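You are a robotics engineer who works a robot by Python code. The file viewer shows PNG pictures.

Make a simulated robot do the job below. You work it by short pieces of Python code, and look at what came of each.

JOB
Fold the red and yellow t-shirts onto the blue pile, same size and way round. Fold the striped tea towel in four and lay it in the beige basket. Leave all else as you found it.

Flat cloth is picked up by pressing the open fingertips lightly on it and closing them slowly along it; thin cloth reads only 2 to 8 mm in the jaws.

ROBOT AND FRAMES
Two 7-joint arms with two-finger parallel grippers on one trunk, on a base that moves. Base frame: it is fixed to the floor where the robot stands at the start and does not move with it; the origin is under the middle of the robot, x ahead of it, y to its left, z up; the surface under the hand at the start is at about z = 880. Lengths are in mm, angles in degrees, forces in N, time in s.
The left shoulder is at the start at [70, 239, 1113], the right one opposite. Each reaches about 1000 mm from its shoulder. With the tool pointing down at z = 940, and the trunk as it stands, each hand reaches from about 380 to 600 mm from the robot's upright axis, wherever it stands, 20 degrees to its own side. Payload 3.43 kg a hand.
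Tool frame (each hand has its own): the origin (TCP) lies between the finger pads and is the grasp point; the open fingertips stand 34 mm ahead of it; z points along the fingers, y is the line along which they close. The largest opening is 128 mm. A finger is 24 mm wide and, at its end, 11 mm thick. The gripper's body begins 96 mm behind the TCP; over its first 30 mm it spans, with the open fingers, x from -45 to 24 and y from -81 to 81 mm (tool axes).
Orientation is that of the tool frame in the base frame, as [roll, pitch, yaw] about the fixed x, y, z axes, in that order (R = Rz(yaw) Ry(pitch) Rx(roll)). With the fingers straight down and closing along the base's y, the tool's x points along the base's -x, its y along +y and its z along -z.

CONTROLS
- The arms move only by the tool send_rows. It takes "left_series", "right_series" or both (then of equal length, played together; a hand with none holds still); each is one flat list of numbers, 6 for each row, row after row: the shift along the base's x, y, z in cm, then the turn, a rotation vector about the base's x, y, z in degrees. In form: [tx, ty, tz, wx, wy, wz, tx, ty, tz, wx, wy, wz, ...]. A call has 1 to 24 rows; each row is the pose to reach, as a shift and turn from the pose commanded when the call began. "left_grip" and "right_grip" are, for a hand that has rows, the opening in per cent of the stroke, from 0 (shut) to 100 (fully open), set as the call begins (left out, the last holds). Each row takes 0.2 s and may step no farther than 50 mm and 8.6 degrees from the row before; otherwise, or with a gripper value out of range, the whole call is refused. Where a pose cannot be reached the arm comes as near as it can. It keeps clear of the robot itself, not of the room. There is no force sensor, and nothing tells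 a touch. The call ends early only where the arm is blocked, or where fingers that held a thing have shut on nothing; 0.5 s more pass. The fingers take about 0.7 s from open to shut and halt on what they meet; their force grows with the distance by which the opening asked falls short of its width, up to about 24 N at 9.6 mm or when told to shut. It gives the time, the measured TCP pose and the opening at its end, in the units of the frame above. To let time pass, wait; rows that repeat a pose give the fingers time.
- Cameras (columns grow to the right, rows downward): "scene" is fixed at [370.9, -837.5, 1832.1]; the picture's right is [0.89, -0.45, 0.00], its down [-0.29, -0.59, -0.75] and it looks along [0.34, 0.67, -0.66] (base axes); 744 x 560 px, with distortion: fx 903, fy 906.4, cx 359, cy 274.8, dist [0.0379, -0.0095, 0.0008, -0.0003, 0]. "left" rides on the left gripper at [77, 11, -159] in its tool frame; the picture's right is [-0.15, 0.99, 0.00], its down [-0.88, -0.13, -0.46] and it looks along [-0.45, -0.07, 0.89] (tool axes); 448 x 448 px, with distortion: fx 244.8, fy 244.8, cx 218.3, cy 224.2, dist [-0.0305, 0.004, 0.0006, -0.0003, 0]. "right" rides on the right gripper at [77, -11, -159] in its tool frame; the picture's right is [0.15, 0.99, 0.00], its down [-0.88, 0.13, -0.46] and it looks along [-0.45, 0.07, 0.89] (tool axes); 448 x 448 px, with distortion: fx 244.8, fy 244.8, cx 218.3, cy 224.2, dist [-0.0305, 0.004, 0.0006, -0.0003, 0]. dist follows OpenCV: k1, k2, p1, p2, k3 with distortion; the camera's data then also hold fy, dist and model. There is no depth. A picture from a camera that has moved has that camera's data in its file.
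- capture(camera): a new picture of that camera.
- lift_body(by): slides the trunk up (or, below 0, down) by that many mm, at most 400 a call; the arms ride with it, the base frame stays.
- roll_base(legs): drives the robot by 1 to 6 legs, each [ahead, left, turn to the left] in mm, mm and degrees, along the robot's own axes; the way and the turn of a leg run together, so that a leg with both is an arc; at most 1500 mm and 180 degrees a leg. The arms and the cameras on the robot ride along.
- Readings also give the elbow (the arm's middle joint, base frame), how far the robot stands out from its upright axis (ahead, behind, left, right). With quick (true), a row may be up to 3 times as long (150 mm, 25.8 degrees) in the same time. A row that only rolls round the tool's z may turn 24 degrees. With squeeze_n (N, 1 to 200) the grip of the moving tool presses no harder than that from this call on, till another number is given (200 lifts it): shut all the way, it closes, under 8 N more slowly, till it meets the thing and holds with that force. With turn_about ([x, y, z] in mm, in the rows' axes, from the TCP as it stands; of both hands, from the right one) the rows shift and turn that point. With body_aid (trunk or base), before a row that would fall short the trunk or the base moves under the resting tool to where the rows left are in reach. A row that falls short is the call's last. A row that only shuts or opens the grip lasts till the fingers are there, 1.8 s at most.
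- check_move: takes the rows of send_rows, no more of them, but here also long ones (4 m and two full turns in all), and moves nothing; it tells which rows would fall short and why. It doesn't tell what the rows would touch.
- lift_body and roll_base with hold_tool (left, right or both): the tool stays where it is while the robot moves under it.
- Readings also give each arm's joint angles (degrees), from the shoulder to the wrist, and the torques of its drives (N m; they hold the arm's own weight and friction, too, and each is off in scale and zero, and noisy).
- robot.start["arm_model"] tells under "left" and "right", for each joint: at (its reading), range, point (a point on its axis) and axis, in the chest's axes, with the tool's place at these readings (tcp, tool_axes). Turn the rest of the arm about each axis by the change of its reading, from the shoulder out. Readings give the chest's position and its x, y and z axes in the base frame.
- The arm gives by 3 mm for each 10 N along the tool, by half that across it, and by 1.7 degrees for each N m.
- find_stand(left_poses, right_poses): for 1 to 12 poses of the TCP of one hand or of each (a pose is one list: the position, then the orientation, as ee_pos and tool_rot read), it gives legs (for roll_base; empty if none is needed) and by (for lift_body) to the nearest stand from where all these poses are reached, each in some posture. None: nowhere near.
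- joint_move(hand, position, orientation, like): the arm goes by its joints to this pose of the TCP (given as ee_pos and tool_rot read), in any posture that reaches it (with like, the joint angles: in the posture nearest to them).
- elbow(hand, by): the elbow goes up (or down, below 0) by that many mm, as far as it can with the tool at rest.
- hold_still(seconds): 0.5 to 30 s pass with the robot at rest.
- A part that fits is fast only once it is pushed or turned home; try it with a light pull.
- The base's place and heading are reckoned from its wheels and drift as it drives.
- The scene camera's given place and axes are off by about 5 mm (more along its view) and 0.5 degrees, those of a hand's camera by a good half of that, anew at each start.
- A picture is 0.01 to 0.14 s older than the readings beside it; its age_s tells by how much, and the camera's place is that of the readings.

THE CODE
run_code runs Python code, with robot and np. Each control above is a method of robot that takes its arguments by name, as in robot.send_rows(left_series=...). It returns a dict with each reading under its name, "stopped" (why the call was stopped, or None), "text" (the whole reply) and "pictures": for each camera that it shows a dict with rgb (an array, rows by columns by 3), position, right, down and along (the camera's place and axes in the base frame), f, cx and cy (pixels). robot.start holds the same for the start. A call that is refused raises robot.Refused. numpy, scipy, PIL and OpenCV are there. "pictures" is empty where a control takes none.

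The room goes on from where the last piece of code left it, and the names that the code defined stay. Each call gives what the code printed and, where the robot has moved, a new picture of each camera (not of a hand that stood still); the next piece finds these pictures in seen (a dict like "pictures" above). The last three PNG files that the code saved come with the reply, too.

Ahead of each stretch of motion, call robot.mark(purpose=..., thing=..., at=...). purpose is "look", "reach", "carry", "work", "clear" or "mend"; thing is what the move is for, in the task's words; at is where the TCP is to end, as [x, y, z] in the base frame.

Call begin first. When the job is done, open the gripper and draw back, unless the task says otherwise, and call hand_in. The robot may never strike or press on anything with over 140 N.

Request:
begin()

```text
The code runs in /workdir/runs/start0.
time: 0.0
left_ee_pos: [598.7, 121.7, 1134.6]
left_tool_rot: [180.0, -0.1, -180.0]
left_finger_gap: 128.0
left_joint angles: [121.9, 26.5, -98.6, 88.6, 118.1, -96.6, 61.6]
left_joint torques: [23.74, -0.82, 7.64, -3.07, 0.07, 0.17, 0.12]
left_elbow: [410.0, 402.0, 1319.0]
right_ee_pos: [495.8, -326.3, 1117.7]
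right_tool_rot: [180.0, -0.1, 180.0]
right_finger_gap: 128.0
right_joint angles: [135.1, 55.1, -110.6, 110.8, -60.9, 97.5, -126.9]
right_joint torques: [18.21, -9.28, 8.55, -1.87, -0.18, -0.28, -0.19]
right_elbow: [269.0, -573.0, 1296.0]
trunk travel left (down, up): [-593.0, 347.0]
robot x, y, heading: [-1.9, 3.3, -0.1]
stands out: [650.0, 300.0, 480.0, 660.0]
chest position: [4.3, -0.9, 1112.4]
chest axes: [[1.0, 0.0, -0.0039], [0.0, 1.0, 0.0008], [0.0039, -0.0008, 1.0]]
at 0 s; pictures: scene, right, left
```

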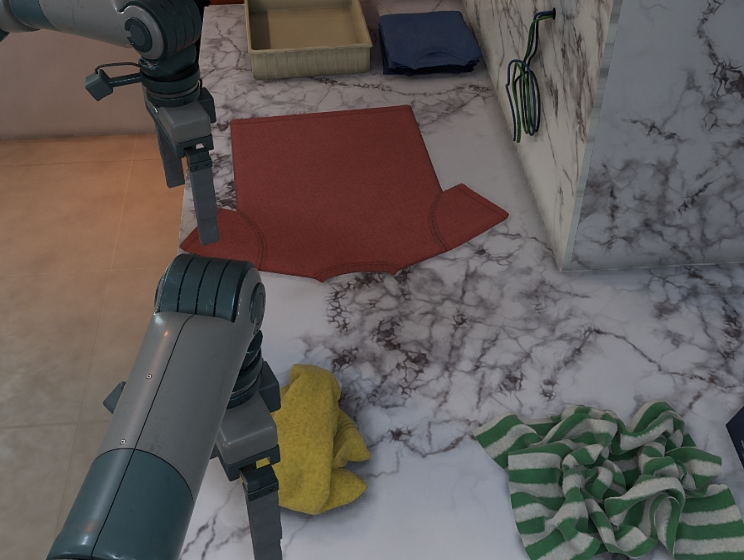

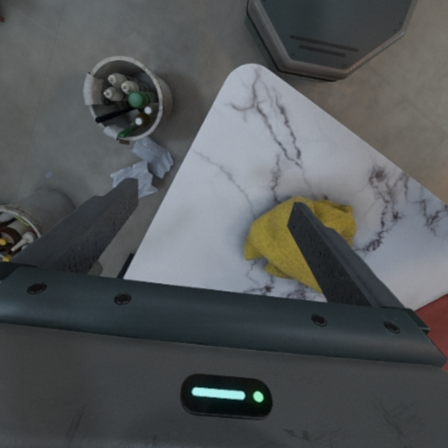

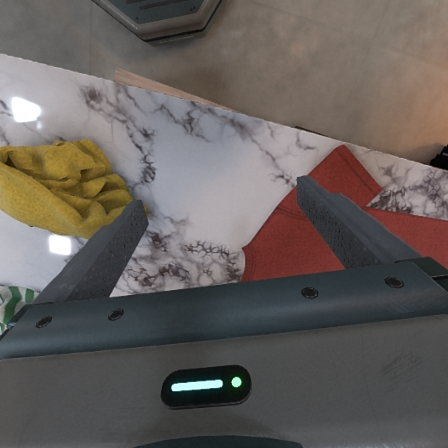

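```python
import numpy as np, cv2, json
from PIL import Image
S=robot.start
print(S.keys())
for k,v in S.items():
    if k not in('pictures',): print(k, v)
for c,p in S['pictures'].items():
    print(c,{k:v for k,v in p.items() if k!='rgb'})
Image.fromarray(S['pictures']['scene']['rgb']).resize((1488,1120),Image.LANCZOS).save('s0.png')
```

```text
dict_keys(['stopped', 'text', 'time', 'left_ee_pos', 'left_tool_rot', 'left_finger_gap', 'left_joint angles', 'left_joint torques', 'left_elbow', 'right_ee_pos', 'right_tool_rot', 'right_finger_gap', 'right_joint angles', 'right_joint torques', 'right_elbow', 'trunk travel left (down, up)', 'robot x, y, heading', 'stands out', 'chest position', 'chest axes', 'pictures', 'arm_model'])
stopped None
text time: 0.0
left_ee_pos: [598.7, 121.7, 1134.6]
left_tool_rot: [180.0, -0.1, -180.0]
left_finger_gap: 128.0
left_joint angles: [121.9, 26.5, -98.6, 88.6, 118.1, -96.6, 61.6]
left_joint torques: [23.74, -0.82, 7.64, -3.07, 0.07, 0.17, 0.12]
left_elbow: [410.0, 402.0, 1319.0]
right_ee_pos: [495.8, -326.3, 1117.7]
right_tool_rot: [180.0, -0.1, 180.0]
right_finger_gap: 128.0
right_joint angles: [135.1, 55.1, -110.6, 110.8, -60.9, 97.5, -126.9]
right_joint torques: [18.21, -9.28, 8.55, -1.87, -0.18, -0.28, -0.19]
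right_elbow: [269.0, -573.0, 1296.0]
trunk travel left (down, up): [-593.0, 347.0]
robot x, y, heading: [-1.9, 3.3, -0.1]
stands out: [650.0, 300.0, 480.0, 660.0]
chest position: [4.3, -0.9, 1112.4]
chest axes: [[1.0, 0.0, -0.0039], [0.0, 1.0, 0.0008], [0.0039, -0.0008, 1.0]]
time 0.0
left_ee_pos [598.7, 121.7, 1134.6]
left_tool_rot [180.0, -0.1, -180.0]
left_finger_gap 128.0
left_joint angles [121.9, 26.5, -98.6, 88.6, 118.1, -96.6, 61.6]
left_joint torques [23.74, -0.82, 7.64, -3.07, 0.07, 0.17, 0.12]
left_elbow [410.0, 402.0, 1319.0]
right_ee_pos [495.8, -326.3, 1117.7]
right_tool_rot [180.0, -0.1, 180.0]
right_finger_gap 128.0
right_joint angles [135.1, 55.1, -110.6, 110.8, -60.9, 97.5, -126.9]
right_joint torques [18.21, -9.28, 8.55, -1.87, -0.18, -0.28, -0.19]
right_elbow [269.0, -573.0, 1296.0]
trunk travel left (down, up) [-593.0, 347.0]
robot x, y, heading [-1.9, 3.3, -0.1]
stands out [650.0, 300.0, 480.0, 660.0]
chest position [4.3, -0.9, 1112.4]
chest axes [[1.0, 0.0, -0.0039], [0.0, 1.0, 0.0008], [0.0039, -0.0008, 1.0]]
arm_model {'left': {'at': [121.86, 26.48, -98.65, 88.62, 118.13, -96.62, 61.59], 'range': [[-66.0, 170.0], [-23.0, 147.0], [-147.0, 147.0], [2.0, 144.0], [-164.0, 164.0], [-115.0, 115.0], [-172.0, 172.0]], 'point': [[65.7, 164.2, 0.5], [65.7, 240.4, 0.4], [163.2, 297.7, 61.5], [405.4, 402.7, 207.4], [480.6, 323.9, 235.6], [588.5, 123.9, 262.9], [588.8, 123.8, 207.9]], 'axis': [[0.0, -1.0, 0.0008], [-0.5311, 0.0007, 0.8473], [-0.7584, -0.4463, -0.475], [0.4683, 0.1338, -0.8734], [-0.4715, 0.8738, -0.1189], [-0.8798, -0.4754, -0.0046], [-0.0058, 0.001, 1.0]], 'slides': [False, False, False, False, False, False, False], 'tcp': [589.9, 123.6, 26.9], 'tool_axes': [[-1.0, 0.0005, -0.0058], [0.0005, 1.0, -0.001], [0.0058, -0.001, -1.0]]}, 'right': {'at':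 [135.06, 55.06, -110.57, 110.82, -60.9, 97.53, -126.95], 'range': [[-66.0, 170.0], [-23.0, 147.0], [-147.0, 147.0], [2.0, 144.0], [-164.0, 164.0], [-115.0, 115.0], [-172.0, 172.0]], 'point': [[65.7, -162.3, 0.8], [65.7, -238.5, 0.8], [117.5, -343.8, 53.2], [264.1, -572.0, 185.2], [349.6, -505.4, 215.4], [485.8, -324.0, 245.9], [486.1, -324.1, 190.9]], 'axis': [[0.0, -1.0, 0.0008], [0.7106, -0.0006, -0.7036], [0.4029, -0.8194, 0.4076], [-0.4625, 0.202, 0.8633], [0.5949, 0.7927, 0.1333], [-0.7993, 0.6009, -0.0055], [0.0058, -0.0016, -1.0]], 'slides': [False, False, False, False, False, False, False], 'tcp': [487.2, -324.4, 9.9], 'tool_axes': [[-1.0, -0.0003, -0.0058], [-0.0003, 1.0, -0.0016], [0.0058, -0.0016, -1.0]]}}
scene {'position': array([ 370.9, -837.5, 1832.1]), 'right': array([ 0.8945, -0.4471,  0.    ]), 'down': array([-0.294 , -0.5883, -0.7533]), 'along': array([ 0.3368,  0.6738, -0.6577]), 'f': 903.0, 'cx': 359.0, 'cy': 274.8, 'fy': 906.4, 'dist': array([ 0.0379, -0.0095,  0.0008, -0.0003,  0.    ]), 'model': 'radial', 'age_s': 0.078}
right {'position': array([ 419.3, -338.2, 1276.5]), 'right': array([-0.1457,  0.9893,  0.0017]), 'down': array([0.881 , 0.1289, 0.4552]), 'along': array([ 0.4501,  0.0679, -0.8904]), 'f': 244.8, 'cx': 218.3, 'cy': 224.2, 'fy': 244.8, 'dist': array([-0.0305,  0.004 ,  0.0006, -0.0003,  0.    ]), 'model': 'radial', 'age_s': 0.023}
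left {'position': array([ 522. ,  134. , 1294.3]), 'right': array([0.148 , 0.989 , 0.0019]), 'down': array([ 0.8807, -0.1326,  0.4548]), 'along': array([ 0.45  , -0.0657, -0.8906]), 'f': 244.8, 'cx': 218.3, 'cy': 224.2, 'fy': 244.8, 'dist': array([-0.0305,  0.004 ,  0.0006, -0.0003,  0.    ]), 'model': 'radial', 'age_s': 0.031}
at 0 s; pictures: s0.png
```

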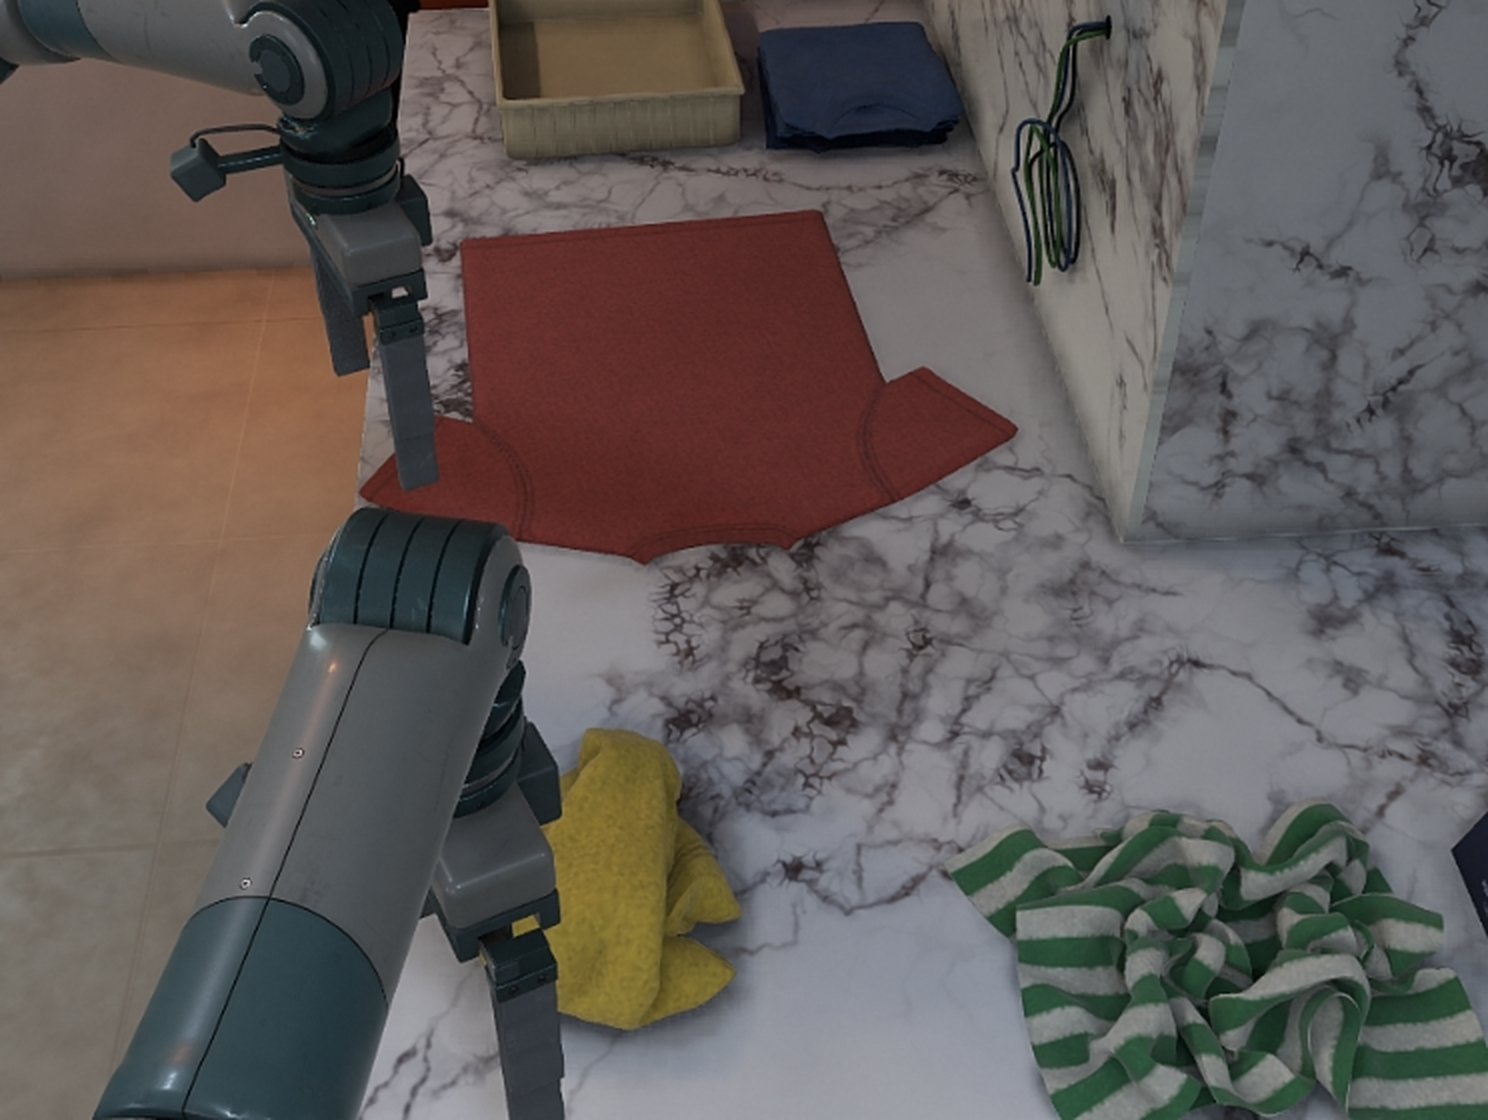

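```python
from scipy.spatial.transform import Rotation as Rot
def KD(p):
    return np.array([[p['f'],0,p['cx']],[0,p.get('fy',p['f']),p['cy']],[0,0,1.]]), np.array(p.get('dist',np.zeros(5)),float)
def RC(p): return np.array([p['right'],p['down'],p['along']],float)
def ray(p,uv):
    K,D=KD(p); uv=np.array(uv,float).reshape(-1,1,2)
    n=cv2.undistortPoints(uv,K,D).reshape(-1,2)
    d=np.c_[n,np.ones(len(n))]@RC(p)
    return d
def unp(p,uv,z=880):
    d=ray(p,uv); o=np.array(p['position'],float)
    t=(np.asarray(z)-o[2])/d[:,2]
    r=o+d*t[:,None]
    return r if len(r)>1 else r[0]
def proj(p,X):
    K,D=KD(p); X=np.array(X,float).reshape(-1,3)
    c=(X-np.array(p['position']))@RC(p).T
    x=c[:,0]/c[:,2]; y=c[:,1]/c[:,2]; r2=x*x+y*y
    k1,k2,p1,p2,k3=D
    f=1+k1*r2+k2*r2*r2+k3*r2**3
    xd=x*f+2*p1*x*y+p2*(r2+2*x*x); yd=y*f+p1*(r2+2*y*y)+2*p2*x*y
    uv=np.c_[K[0,0]*xd+K[0,2],K[1,1]*yd+K[1,2]]
    uv[(c[:,2]<=1)|(r2>3.5)]=-1000
    return uv
def tri(ps,uvs):
    A=np.zeros((3,3));b=np.zeros(3)
    for p,uv in zip(ps,uvs):
        d=ray(p,uv)[0];d/=np.linalg.norm(d);M=np.eye(3)-np.outer(d,d);A+=M;b+=M@np.array(p['position'])
    X=np.linalg.solve(A,b)
    return X,[ (proj(p,X)[0]-uv).round(1) for p,uv in zip(ps,uvs)]
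def ortho(p,x0,x1,y0,y1,z=880,s=1.0,grid=100,fn=None):
    # up=+x, left=+y
    xs=np.arange(x1,x0,-1/s); ys=np.arange(y1,y0,-1/s)
    Y,X=np.meshgrid(ys,xs)
    uv=proj(p,np.c_[X.ravel(),Y.ravel(),np.full(X.size,z)]).astype(np.float32)
    im=cv2.remap(p['rgb'],uv[:,0].reshape(X.shape),uv[:,1].reshape(X.shape),cv2.INTER_CUBIC)
    if grid:
        for x in range(int(np.ceil(x0/grid))*grid,int(x1)+1,grid):
            r=int((x1-x)*s); cv2.line(im,(0,r),(im.shape[1],r),(0,255,255),1); cv2.putText(im,str(x),(2,r-2),0,0.4,(255,255,0),1)
        for y in range(int(np.ceil(y0/grid))*grid,int(y1)+1,grid):
            c=int((y1-y)*s); cv2.line(im,(c,0),(c,im.shape[0]),(0,255,255),1); cv2.putText(im,str(y),(c+2,12),0,0.4,(255,255,0),1)
    if fn: Image.fromarray(im).save(fn)
    return im
P0=S['pictures']
ortho(P0['scene'],300,1700,-800,1200,s=0.7,fn='o1.png')
ortho(P0['left'],200,1200,-700,700,s=0.7,fn='o2.png')
ortho(P0['right'],200,1200,-700,700,s=0.7,fn='o3.png')
```

```text
at 0 s; pictures: o1.png, o2.png, o3.png
```

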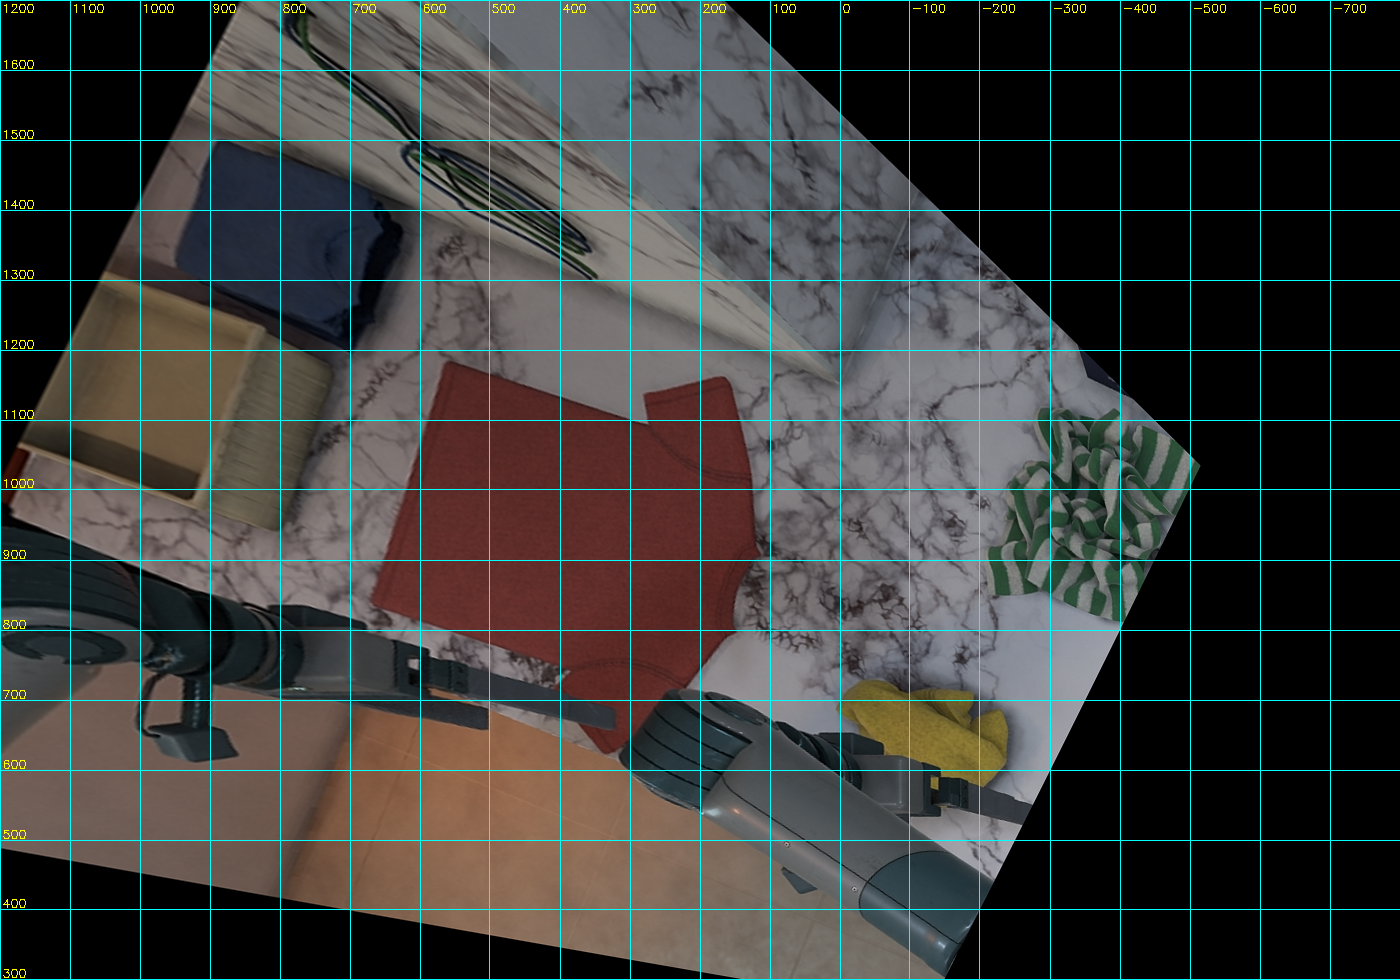

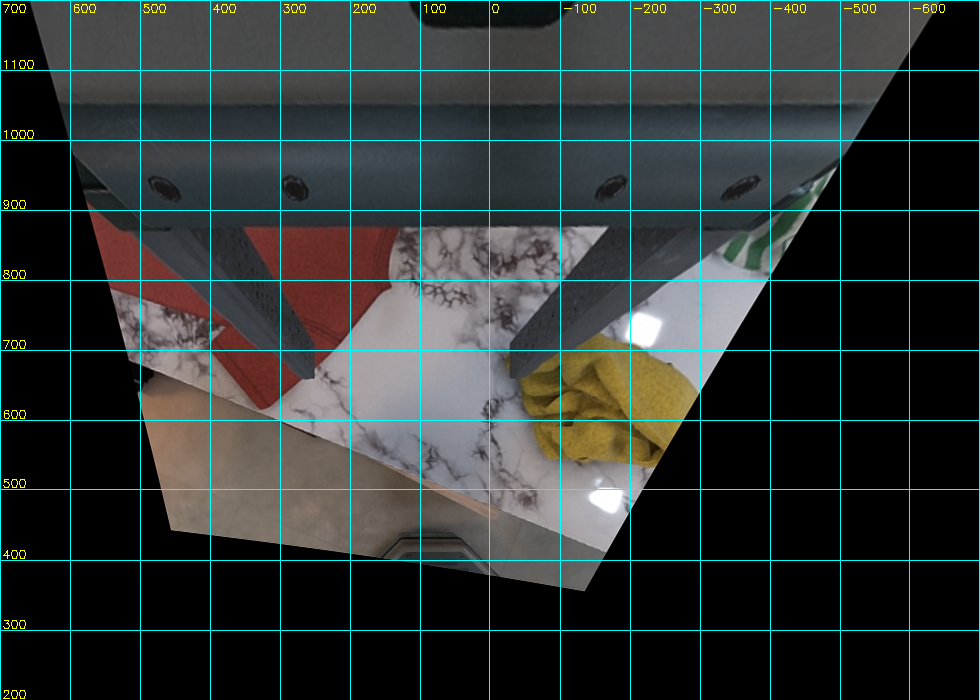

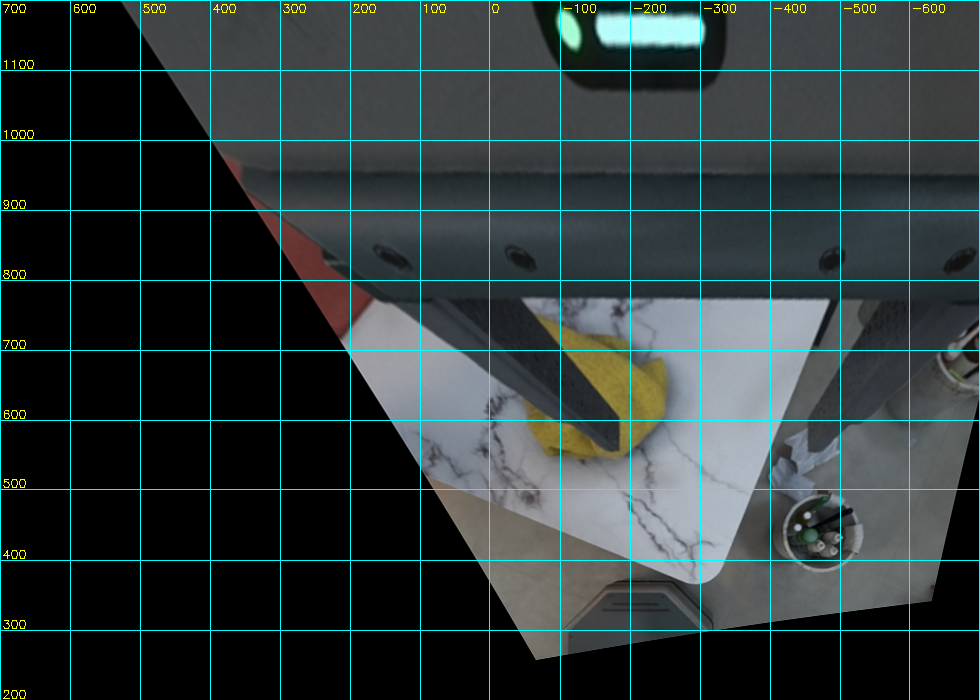

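```python
def crop(p,x0,y0,x1,y1,k,fn,gam=1.0):
    a=p['rgb'][y0:y1,x0:x1].astype(float)/255
    a=(a**gam*255).astype(np.uint8)
    Image.fromarray(a).resize((int((x1-x0)*k),int((y1-y0)*k)),Image.BICUBIC).save(fn)
crop(P0['scene'],360,0,500,90,9,'c1.png',0.55)
crop(P0['scene'],170,90,520,300,4,'c2.png',0.7)
crop(P0['scene'],460,380,744,560,5,'c3.png',0.8)
print(unp(P0['left'],[(0,53),(448,166),(300,127)]))
print(unp(P0['right'],[(448,205),(275,72),(125,277),(225,80)]))
print(unp(P0['scene'],[(179,250),(204,6),(562,270),(462,5),(744,263)]))
```

```text
[[ 411.65996401 -165.23352234  880.        ]
 [ 678.17232533  515.49753144  880.        ]
 [ 578.77068135  257.84019889  880.        ]]
[[ 521.37940014   94.63034055  880.        ]
 [ 372.19328863 -264.39943975  880.        ]
 [ 767.98150985 -479.88369059  880.        ]
 [ 392.36579792 -331.85810329  880.        ]]
[[ 620.2148858   326.46376934  880.        ]
 [ 963.3889535  1184.55442516  880.        ]
 [1156.13018413    2.30854572  880.        ]
 [1524.0399303   911.66031063  880.        ]
 [1428.61123583 -114.39681221  880.        ]]
at 0 s; pictures: c1.png, c2.png, c3.png
```

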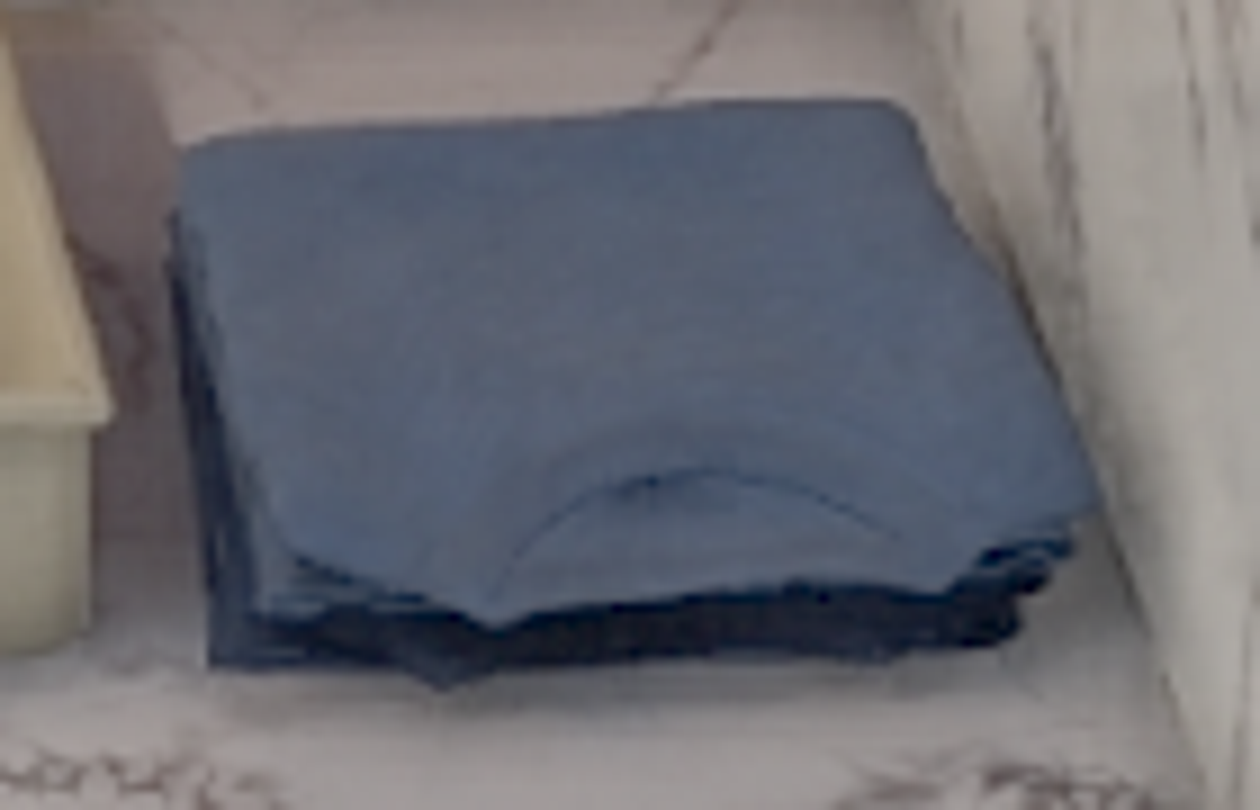

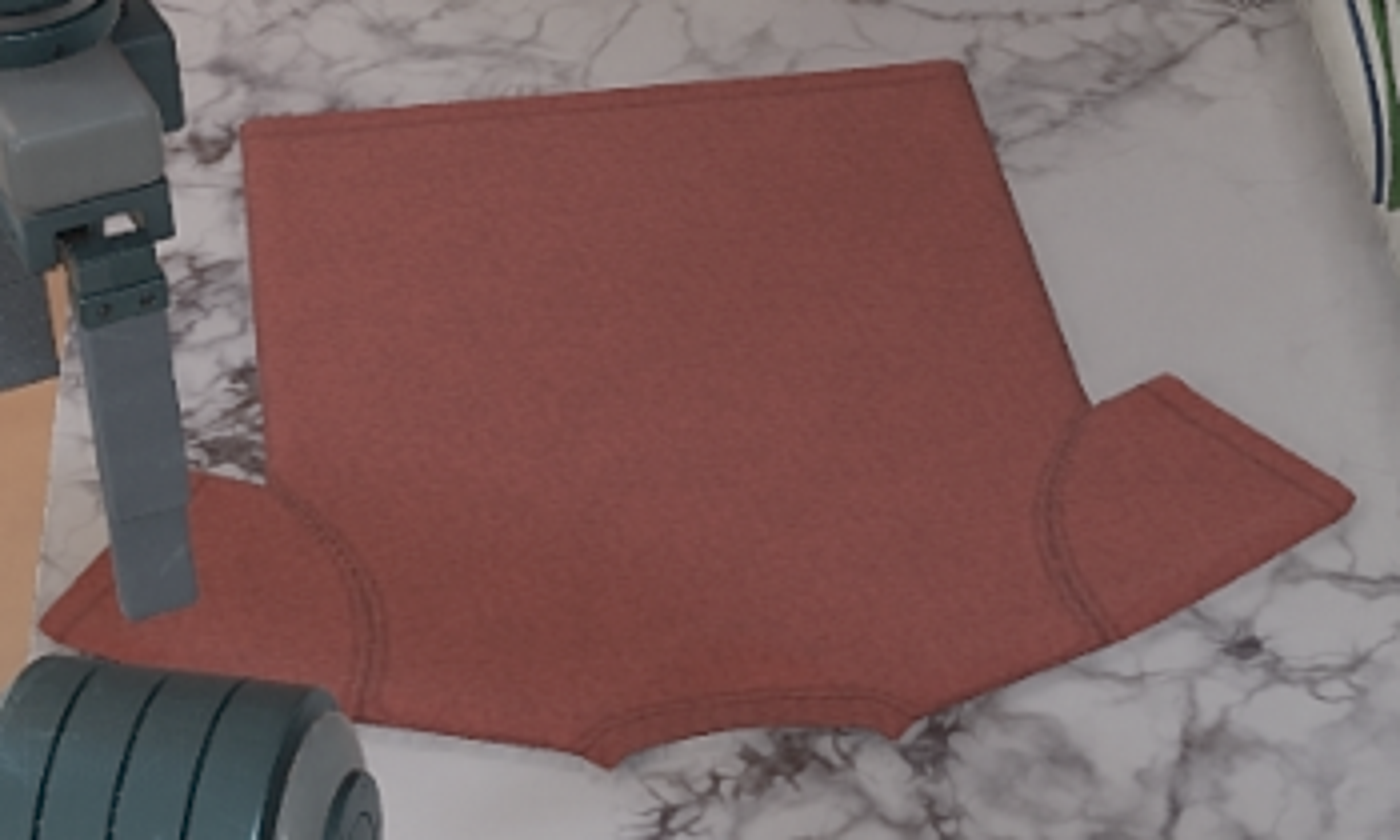

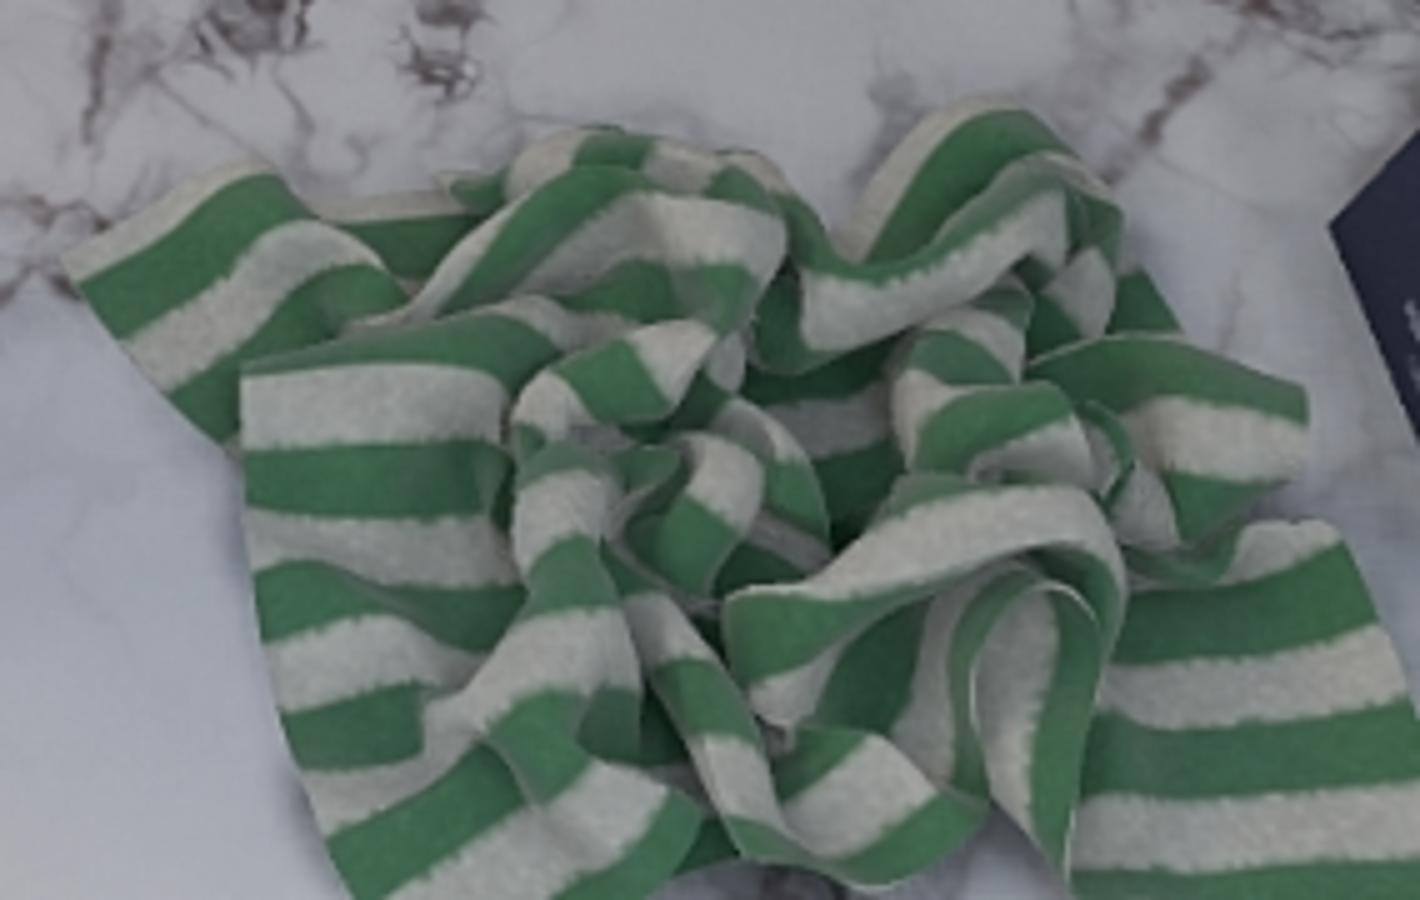

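```python
TH=-21.8
RZ=Rot.from_euler('z',TH,degrees=True).as_matrix()
def B(c): return np.array(c,float)@RZ.T   # counter->base
def C(b): return np.array(b,float)@RZ     # base->counter
def unc(p,uv,z=880): return C(unp(p,uv,z))
def orc(p,x0,x1,y0,y1,z=880,s=1.0,grid=100,fn=None,gam=0.75,pts=None):
    xs=np.arange(x1,x0,-1/s); ys=np.arange(y1,y0,-1/s)
    Y,X=np.meshgrid(ys,xs)
    uv=proj(p,B(np.c_[X.ravel(),Y.ravel(),np.full(X.size,z)])).astype(np.float32)
    im=cv2.remap(p['rgb'],uv[:,0].reshape(X.shape),uv[:,1].reshape(X.shape),cv2.INTER_CUBIC)
    im=((im/255.)**gam*255).astype(np.uint8)
    if grid:
        ov=im.copy()
        for x in range(int(np.ceil(x0/grid))*grid,int(x1)+1,grid):
            r=int(round((x1-x)*s)); cv2.line(ov,(0,r),(im.shape[1],r),(0,255,255),1)
        for y in range(int(np.ceil(y0/grid))*grid,int(y1)+1,grid):
            c=int(round((y1-y)*s)); cv2.line(ov,(c,0),(c,im.shape[0]),(0,255,255),1)
        im=cv2.addWeighted(im,0.65,ov,0.35,0)
        for x in range(int(np.ceil(x0/grid))*grid,int(x1)+1,grid):
            r=int((x1-x)*s); cv2.putText(im,str(x),(2,r-2),0,0.45,(255,255,0),1)
        for y in range(int(np.ceil(y0/grid))*grid,int(y1)+1,grid):
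            c=int((y1-y)*s); cv2.putText(im,str(y),(c+2,12),0,0.45,(255,255,0),1)
    if pts is not None:
        for q in pts: cv2.circle(im,(int((y1-q[1])*s),int((x1-q[0])*s)),4,(255,0,255),-1)
    if fn: Image.fromarray(im).save(fn)
    return im
orc(P0['scene'],350,1400,-250,1550,s=0.85,fn='o1.png')
orc(P0['left'],350,900,-250,800,s=1.2,fn='o2.png')
orc(P0['right'],250,1000,-500,500,s=1.2,fn='o3.png')
sc=P0['scene']
for n,uv in dict(hemN=(230.5,120.5),hemF=(410.5,105),pitF=(443,191.5),slF1=(462,183.5),slF2=(509,214.5),neckF=(394.5,274.5),neckN=(322,282.5),slN2=(179.5,247),pitN=(236.5,211),shF=(449,250),shN=(259,270)).items(): print(n,unc(sc,uv,883).round(0))
for z in (880,900,910,920,930): print(z,unc(sc,[(380,16),(460,11),(482,56),(390,63),(414,69.5),(464,66)],z).round(0).tolist())
print(unc(sc,[(383,74),(473,71),(409,76)],880).round(0))
```

```text
hemN [530. 926. 883.]
hemF [893. 956. 883.]
pitF [914. 656. 883.]
slF1 [952. 677. 883.]
slF2 [1017.  579.  883.]
neckF [802. 439. 883.]
neckN [686. 430. 883.]
slN2 [456. 538. 883.]
pitN [547. 628. 883.]
shF [899. 493. 883.]
shN [586. 468. 883.]
880 [[873.0, 1370.0, 880.0], [1066.0, 1380.0, 880.0], [1077.0, 1154.0, 880.0], [871.0, 1140.0, 880.0], [920.0, 1107.0, 880.0], [1030.0, 1113.0, 880.0]]
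900 [[868.0, 1328.0, 900.0], [1058.0, 1338.0, 900.0], [1068.0, 1116.0, 900.0], [867.0, 1102.0, 900.0], [914.0, 1070.0, 900.0], [1022.0, 1076.0, 900.0]]
910 [[866.0, 1307.0, 910.0], [1053.0, 1317.0, 910.0], [1064.0, 1097.0, 910.0], [865.0, 1084.0, 910.0], [912.0, 1052.0, 910.0], [1018.0, 1057.0, 910.0]]
920 [[864.0, 1286.0, 920.0], [1049.0, 1296.0, 920.0], [1060.0, 1079.0, 920.0], [862.0, 1065.0, 920.0], [909.0, 1033.0, 920.0], [1014.0, 1039.0, 920.0]]
930 [[861.0, 1265.0, 930.0], [1045.0, 1274.0, 930.0], [1055.0, 1060.0, 930.0], [860.0, 1046.0, 930.0], [906.0, 1015.0, 930.0], [1010.0, 1021.0, 930.0]]
[[ 851. 1093.  880.]
 [1046. 1089.  880.]
 [ 906. 1079.  880.]]
at 0 s; pictures: o1.png, o2.png, o3.png
```

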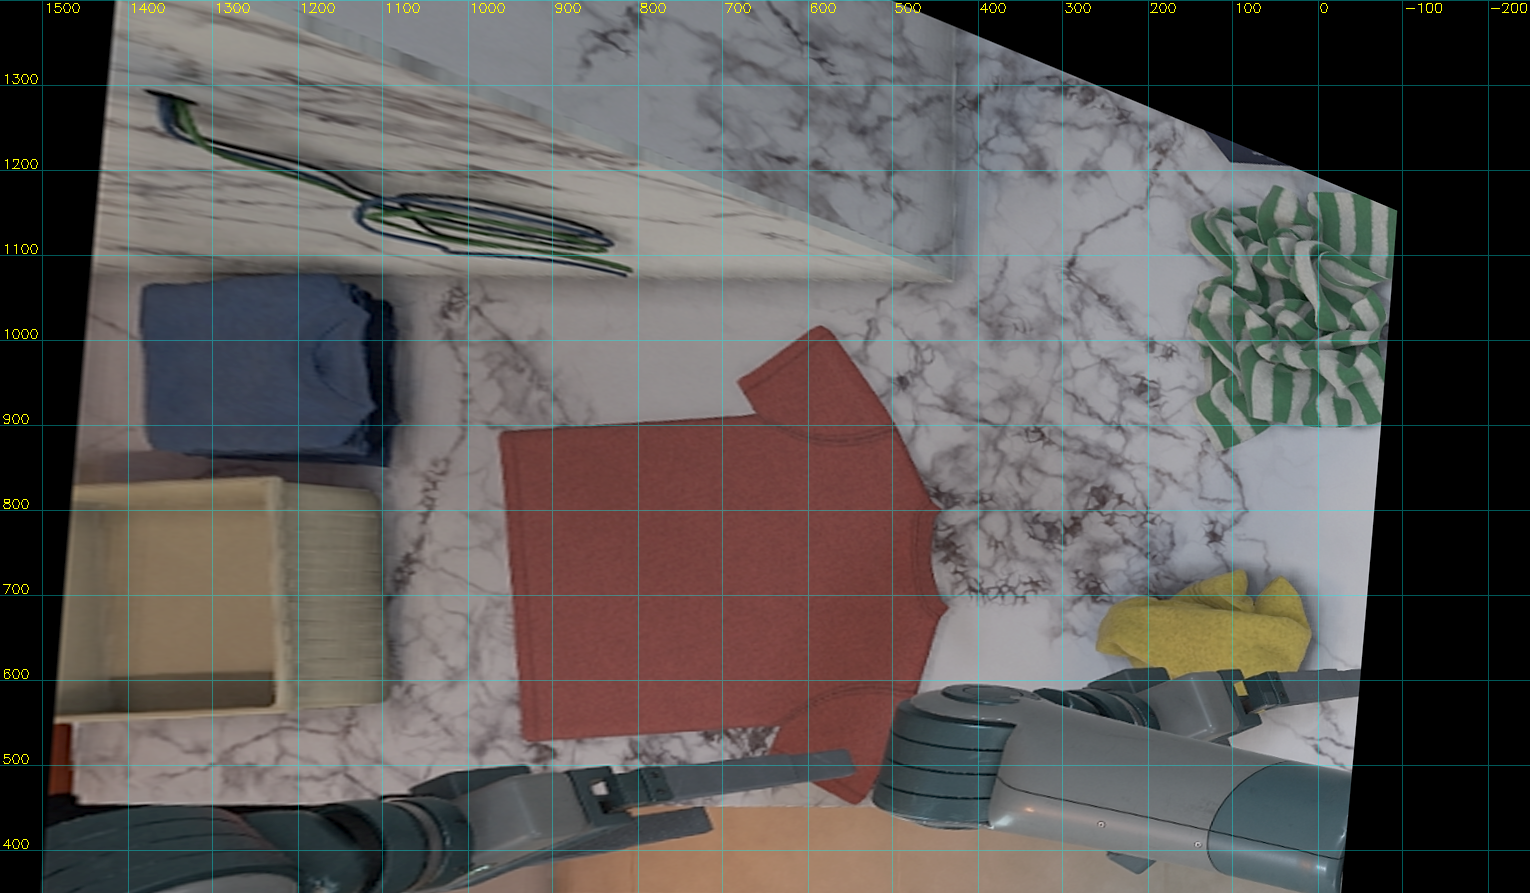

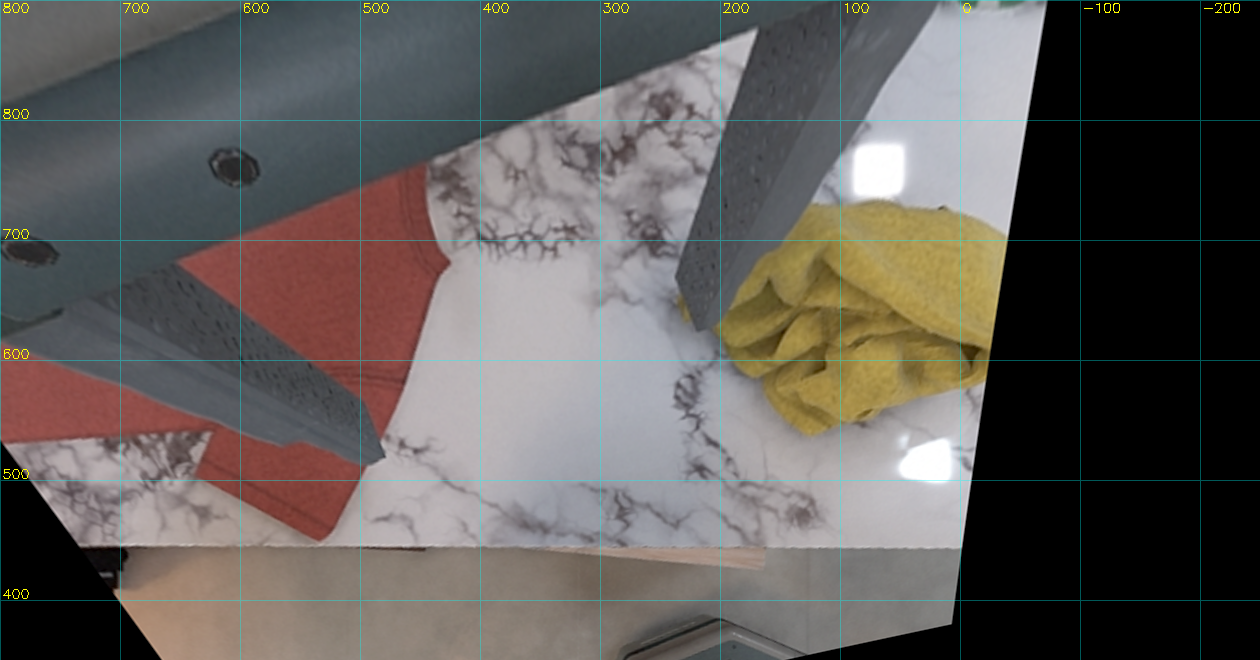

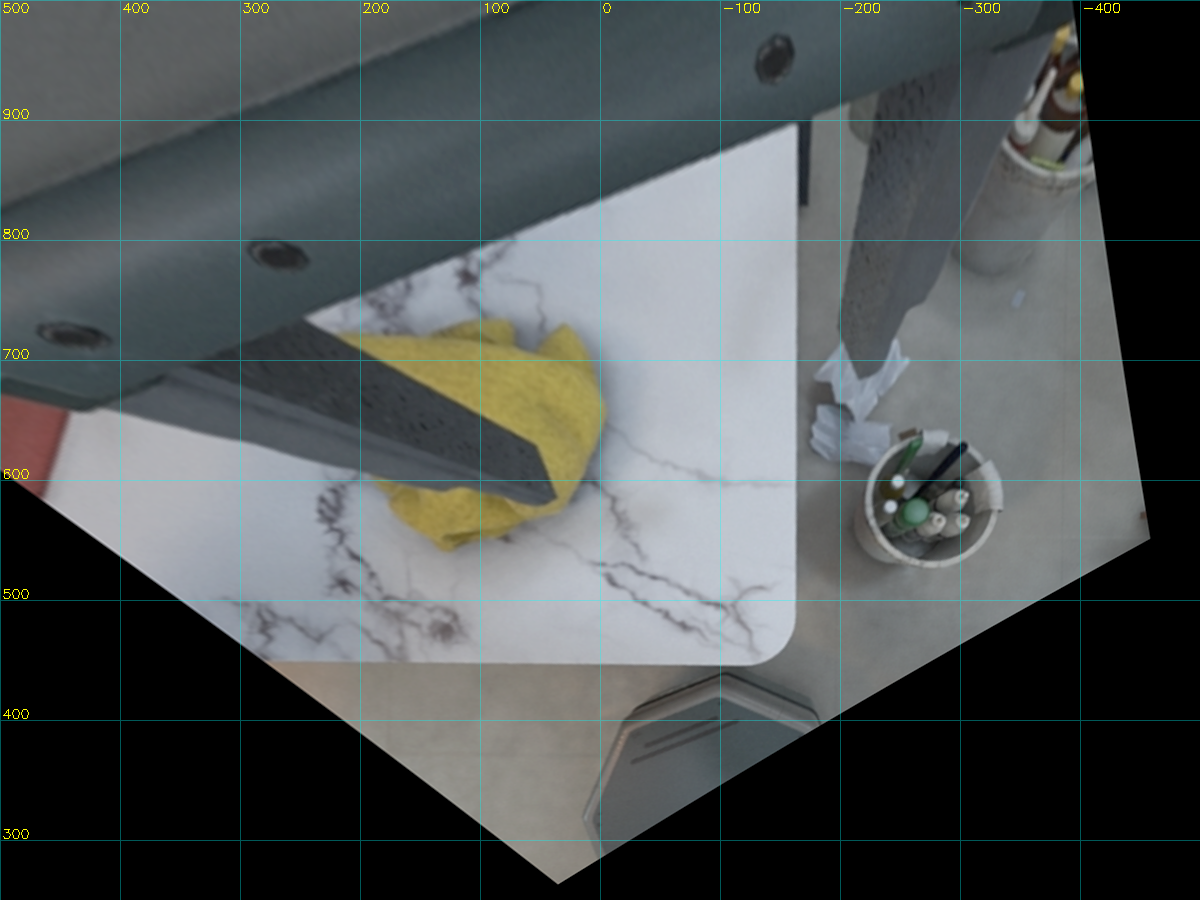

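```python
crop(P0['right'],224,0,448,112,6,'c1.png',0.7)
crop(P0['left'],50,0,274,112,6,'c2.png',0.7)
crop(P0['left'],224,90,448,230,6,'c3.png',0.7)
```

```text
at 0 s; pictures: c1.png, c2.png, c3.png
```

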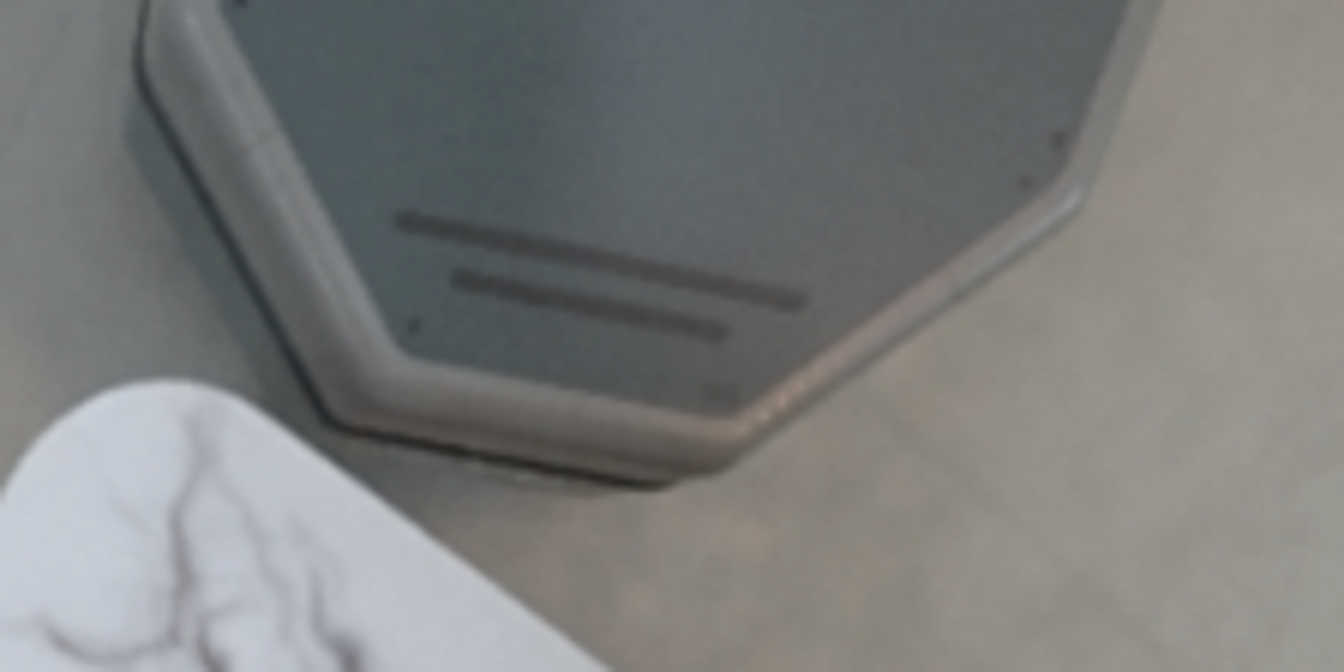

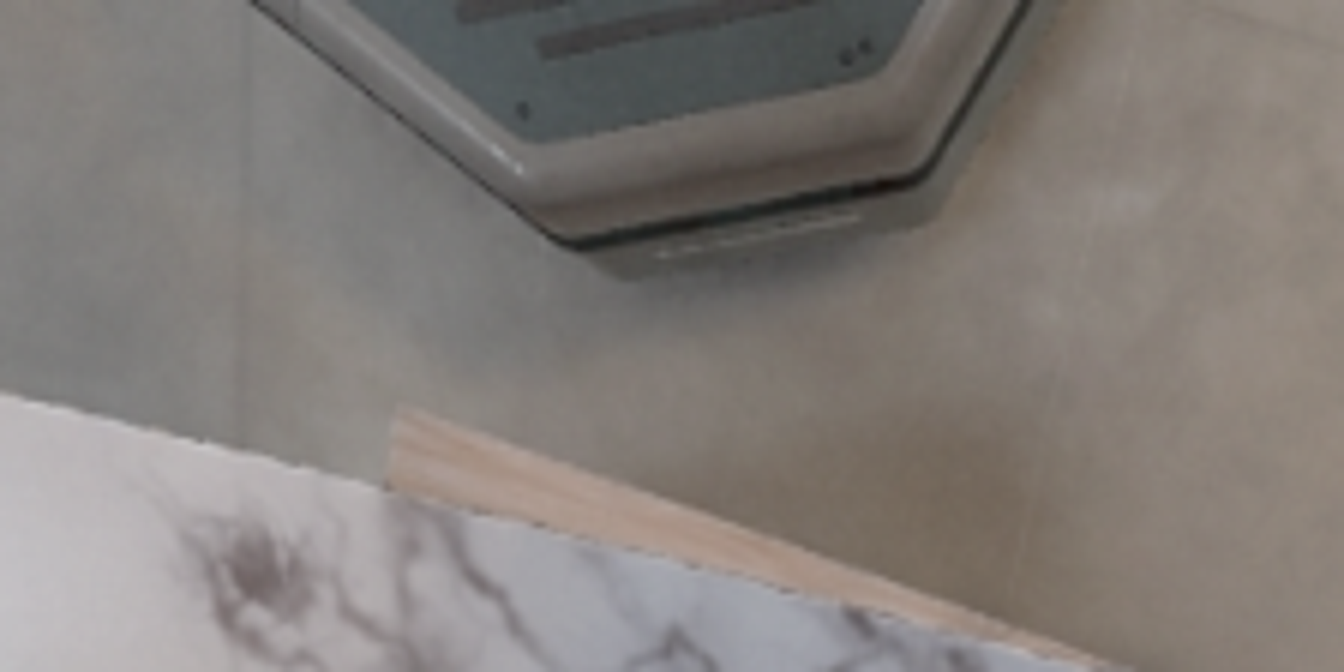

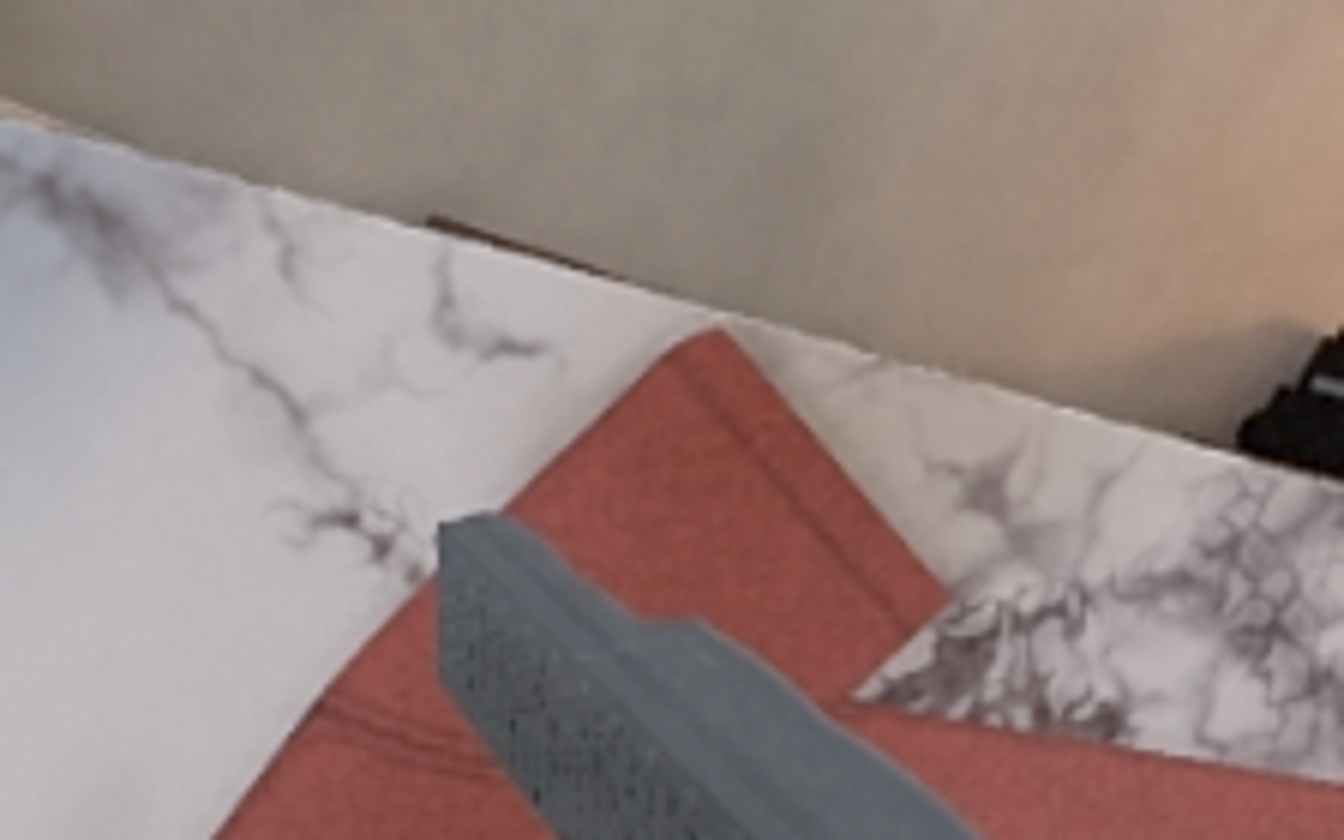

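```python
L0,R0=P0['left'],P0['right']
def cp(x0,y0,k,u,v): return (x0+(u+.5)/k-.5,y0+(v+.5)/k-.5)
print(tri([L0,R0],[cp(50,0,6,522,110),cp(224,0,6,415,325)]))
print(tri([L0,R0],[cp(50,0,6,575,248),cp(224,0,6,335,428)]))
print(tri([L0,R0],[cp(50,0,6,918,182),cp(224,0,6,660,488)]))
print(unp(R0,cp(224,0,6,138,65),170), unp(R0,cp(224,0,6,1082,205),280))
# table height by sleeve tip & others
print(tri([L0,sc],[cp(224,90,6,722,328),cp(170,90,4,40,627)]))
print(tri([L0,sc],[cp(224,90,6,850,697),cp(170,90,4,266,485)]))
print(tri([L0,sc],[(240,249),cp(170,90,4,610,770)]))
# kinematics
AM=S['arm_model']
def fk(h,q,full=False):
    m=AM[h]; R=np.eye(3); t=np.zeros(3); pts=[];axs=[]
    for i in range(7):
        a=np.array(m['axis'][i]);a=a/np.linalg.norm(a);p=np.array(m['point'][i])
        pts.append(R@p+t);axs.append(R@a)
        Ri=Rot.from_rotvec(a*np.radians(q[i]-m['at'][i])).as_matrix()
        t=R@(p-Ri@p)+t; R=R@Ri
    P=R@np.array(m['tcp'])+t; T=R@np.array(m['tool_axes']).T
    return (P,T,np.array(pts),np.array(axs)) if full else (P,T)
for h in('left','right'):
    P,T,pts,axs=fk(h,[0,0,0,2,0,0,0],True); print(h,pts.round(0),P.round(0),T.round(2))
```

```text
(array([232.29230345, -99.82876391, 257.42812151]), [array([0.1, 0.8]), array([ 0.3, -0.7])])
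(array([ 276.58539595, -111.15455071,  148.21251972]), [array([0. , 0.7]), array([ 0.3, -0.6])])
(array([276.94446014, 112.80991369, 153.10378199]), [array([-0. ,  0.7]), array([ 0.3, -0.6])])
[ 116.23143415 -278.624406    170.        ] [122.3651128 249.4766861 280.       ]
(array([618.58571531, 327.42773404, 885.57980591]), [array([-0.1,  2.5]), array([-2.2,  1. ])])
(array([737.52156381, 379.22099796, 881.60171535]), [array([0.7, 2.1]), array([-1.6,  1.7])])
(array([791.76464948, 138.64039309, 887.2850546 ]), [array([0.4, 1.4]), array([-1.2,  1.4])])
left [[  66.  164.    0.]
 [  66.  240.    0.]
 [  66.  240. -128.]
 [ 100.  240. -428.]
 [  71.  240. -537.]
 [  80.  240. -765.]
 [  83.  240. -820.]] [   90.   239. -1001.] [[-1.   -0.    0.04]
 [-0.    1.   -0.  ]
 [-0.04 -0.   -1.  ]]
right [[  66. -162.    1.]
 [  66. -238.    1.]
 [  66. -239. -128.]
 [ 100. -239. -427.]
 [  72. -239. -536.]
 [  81. -239. -765.]
 [  83. -239. -820.]] [   90.  -239. -1001.] [[-1.   -0.    0.04]
 [-0.    1.   -0.  ]
 [-0.04 -0.   -1.  ]]
at 0 s; pictures: none, as the robot has not moved
```

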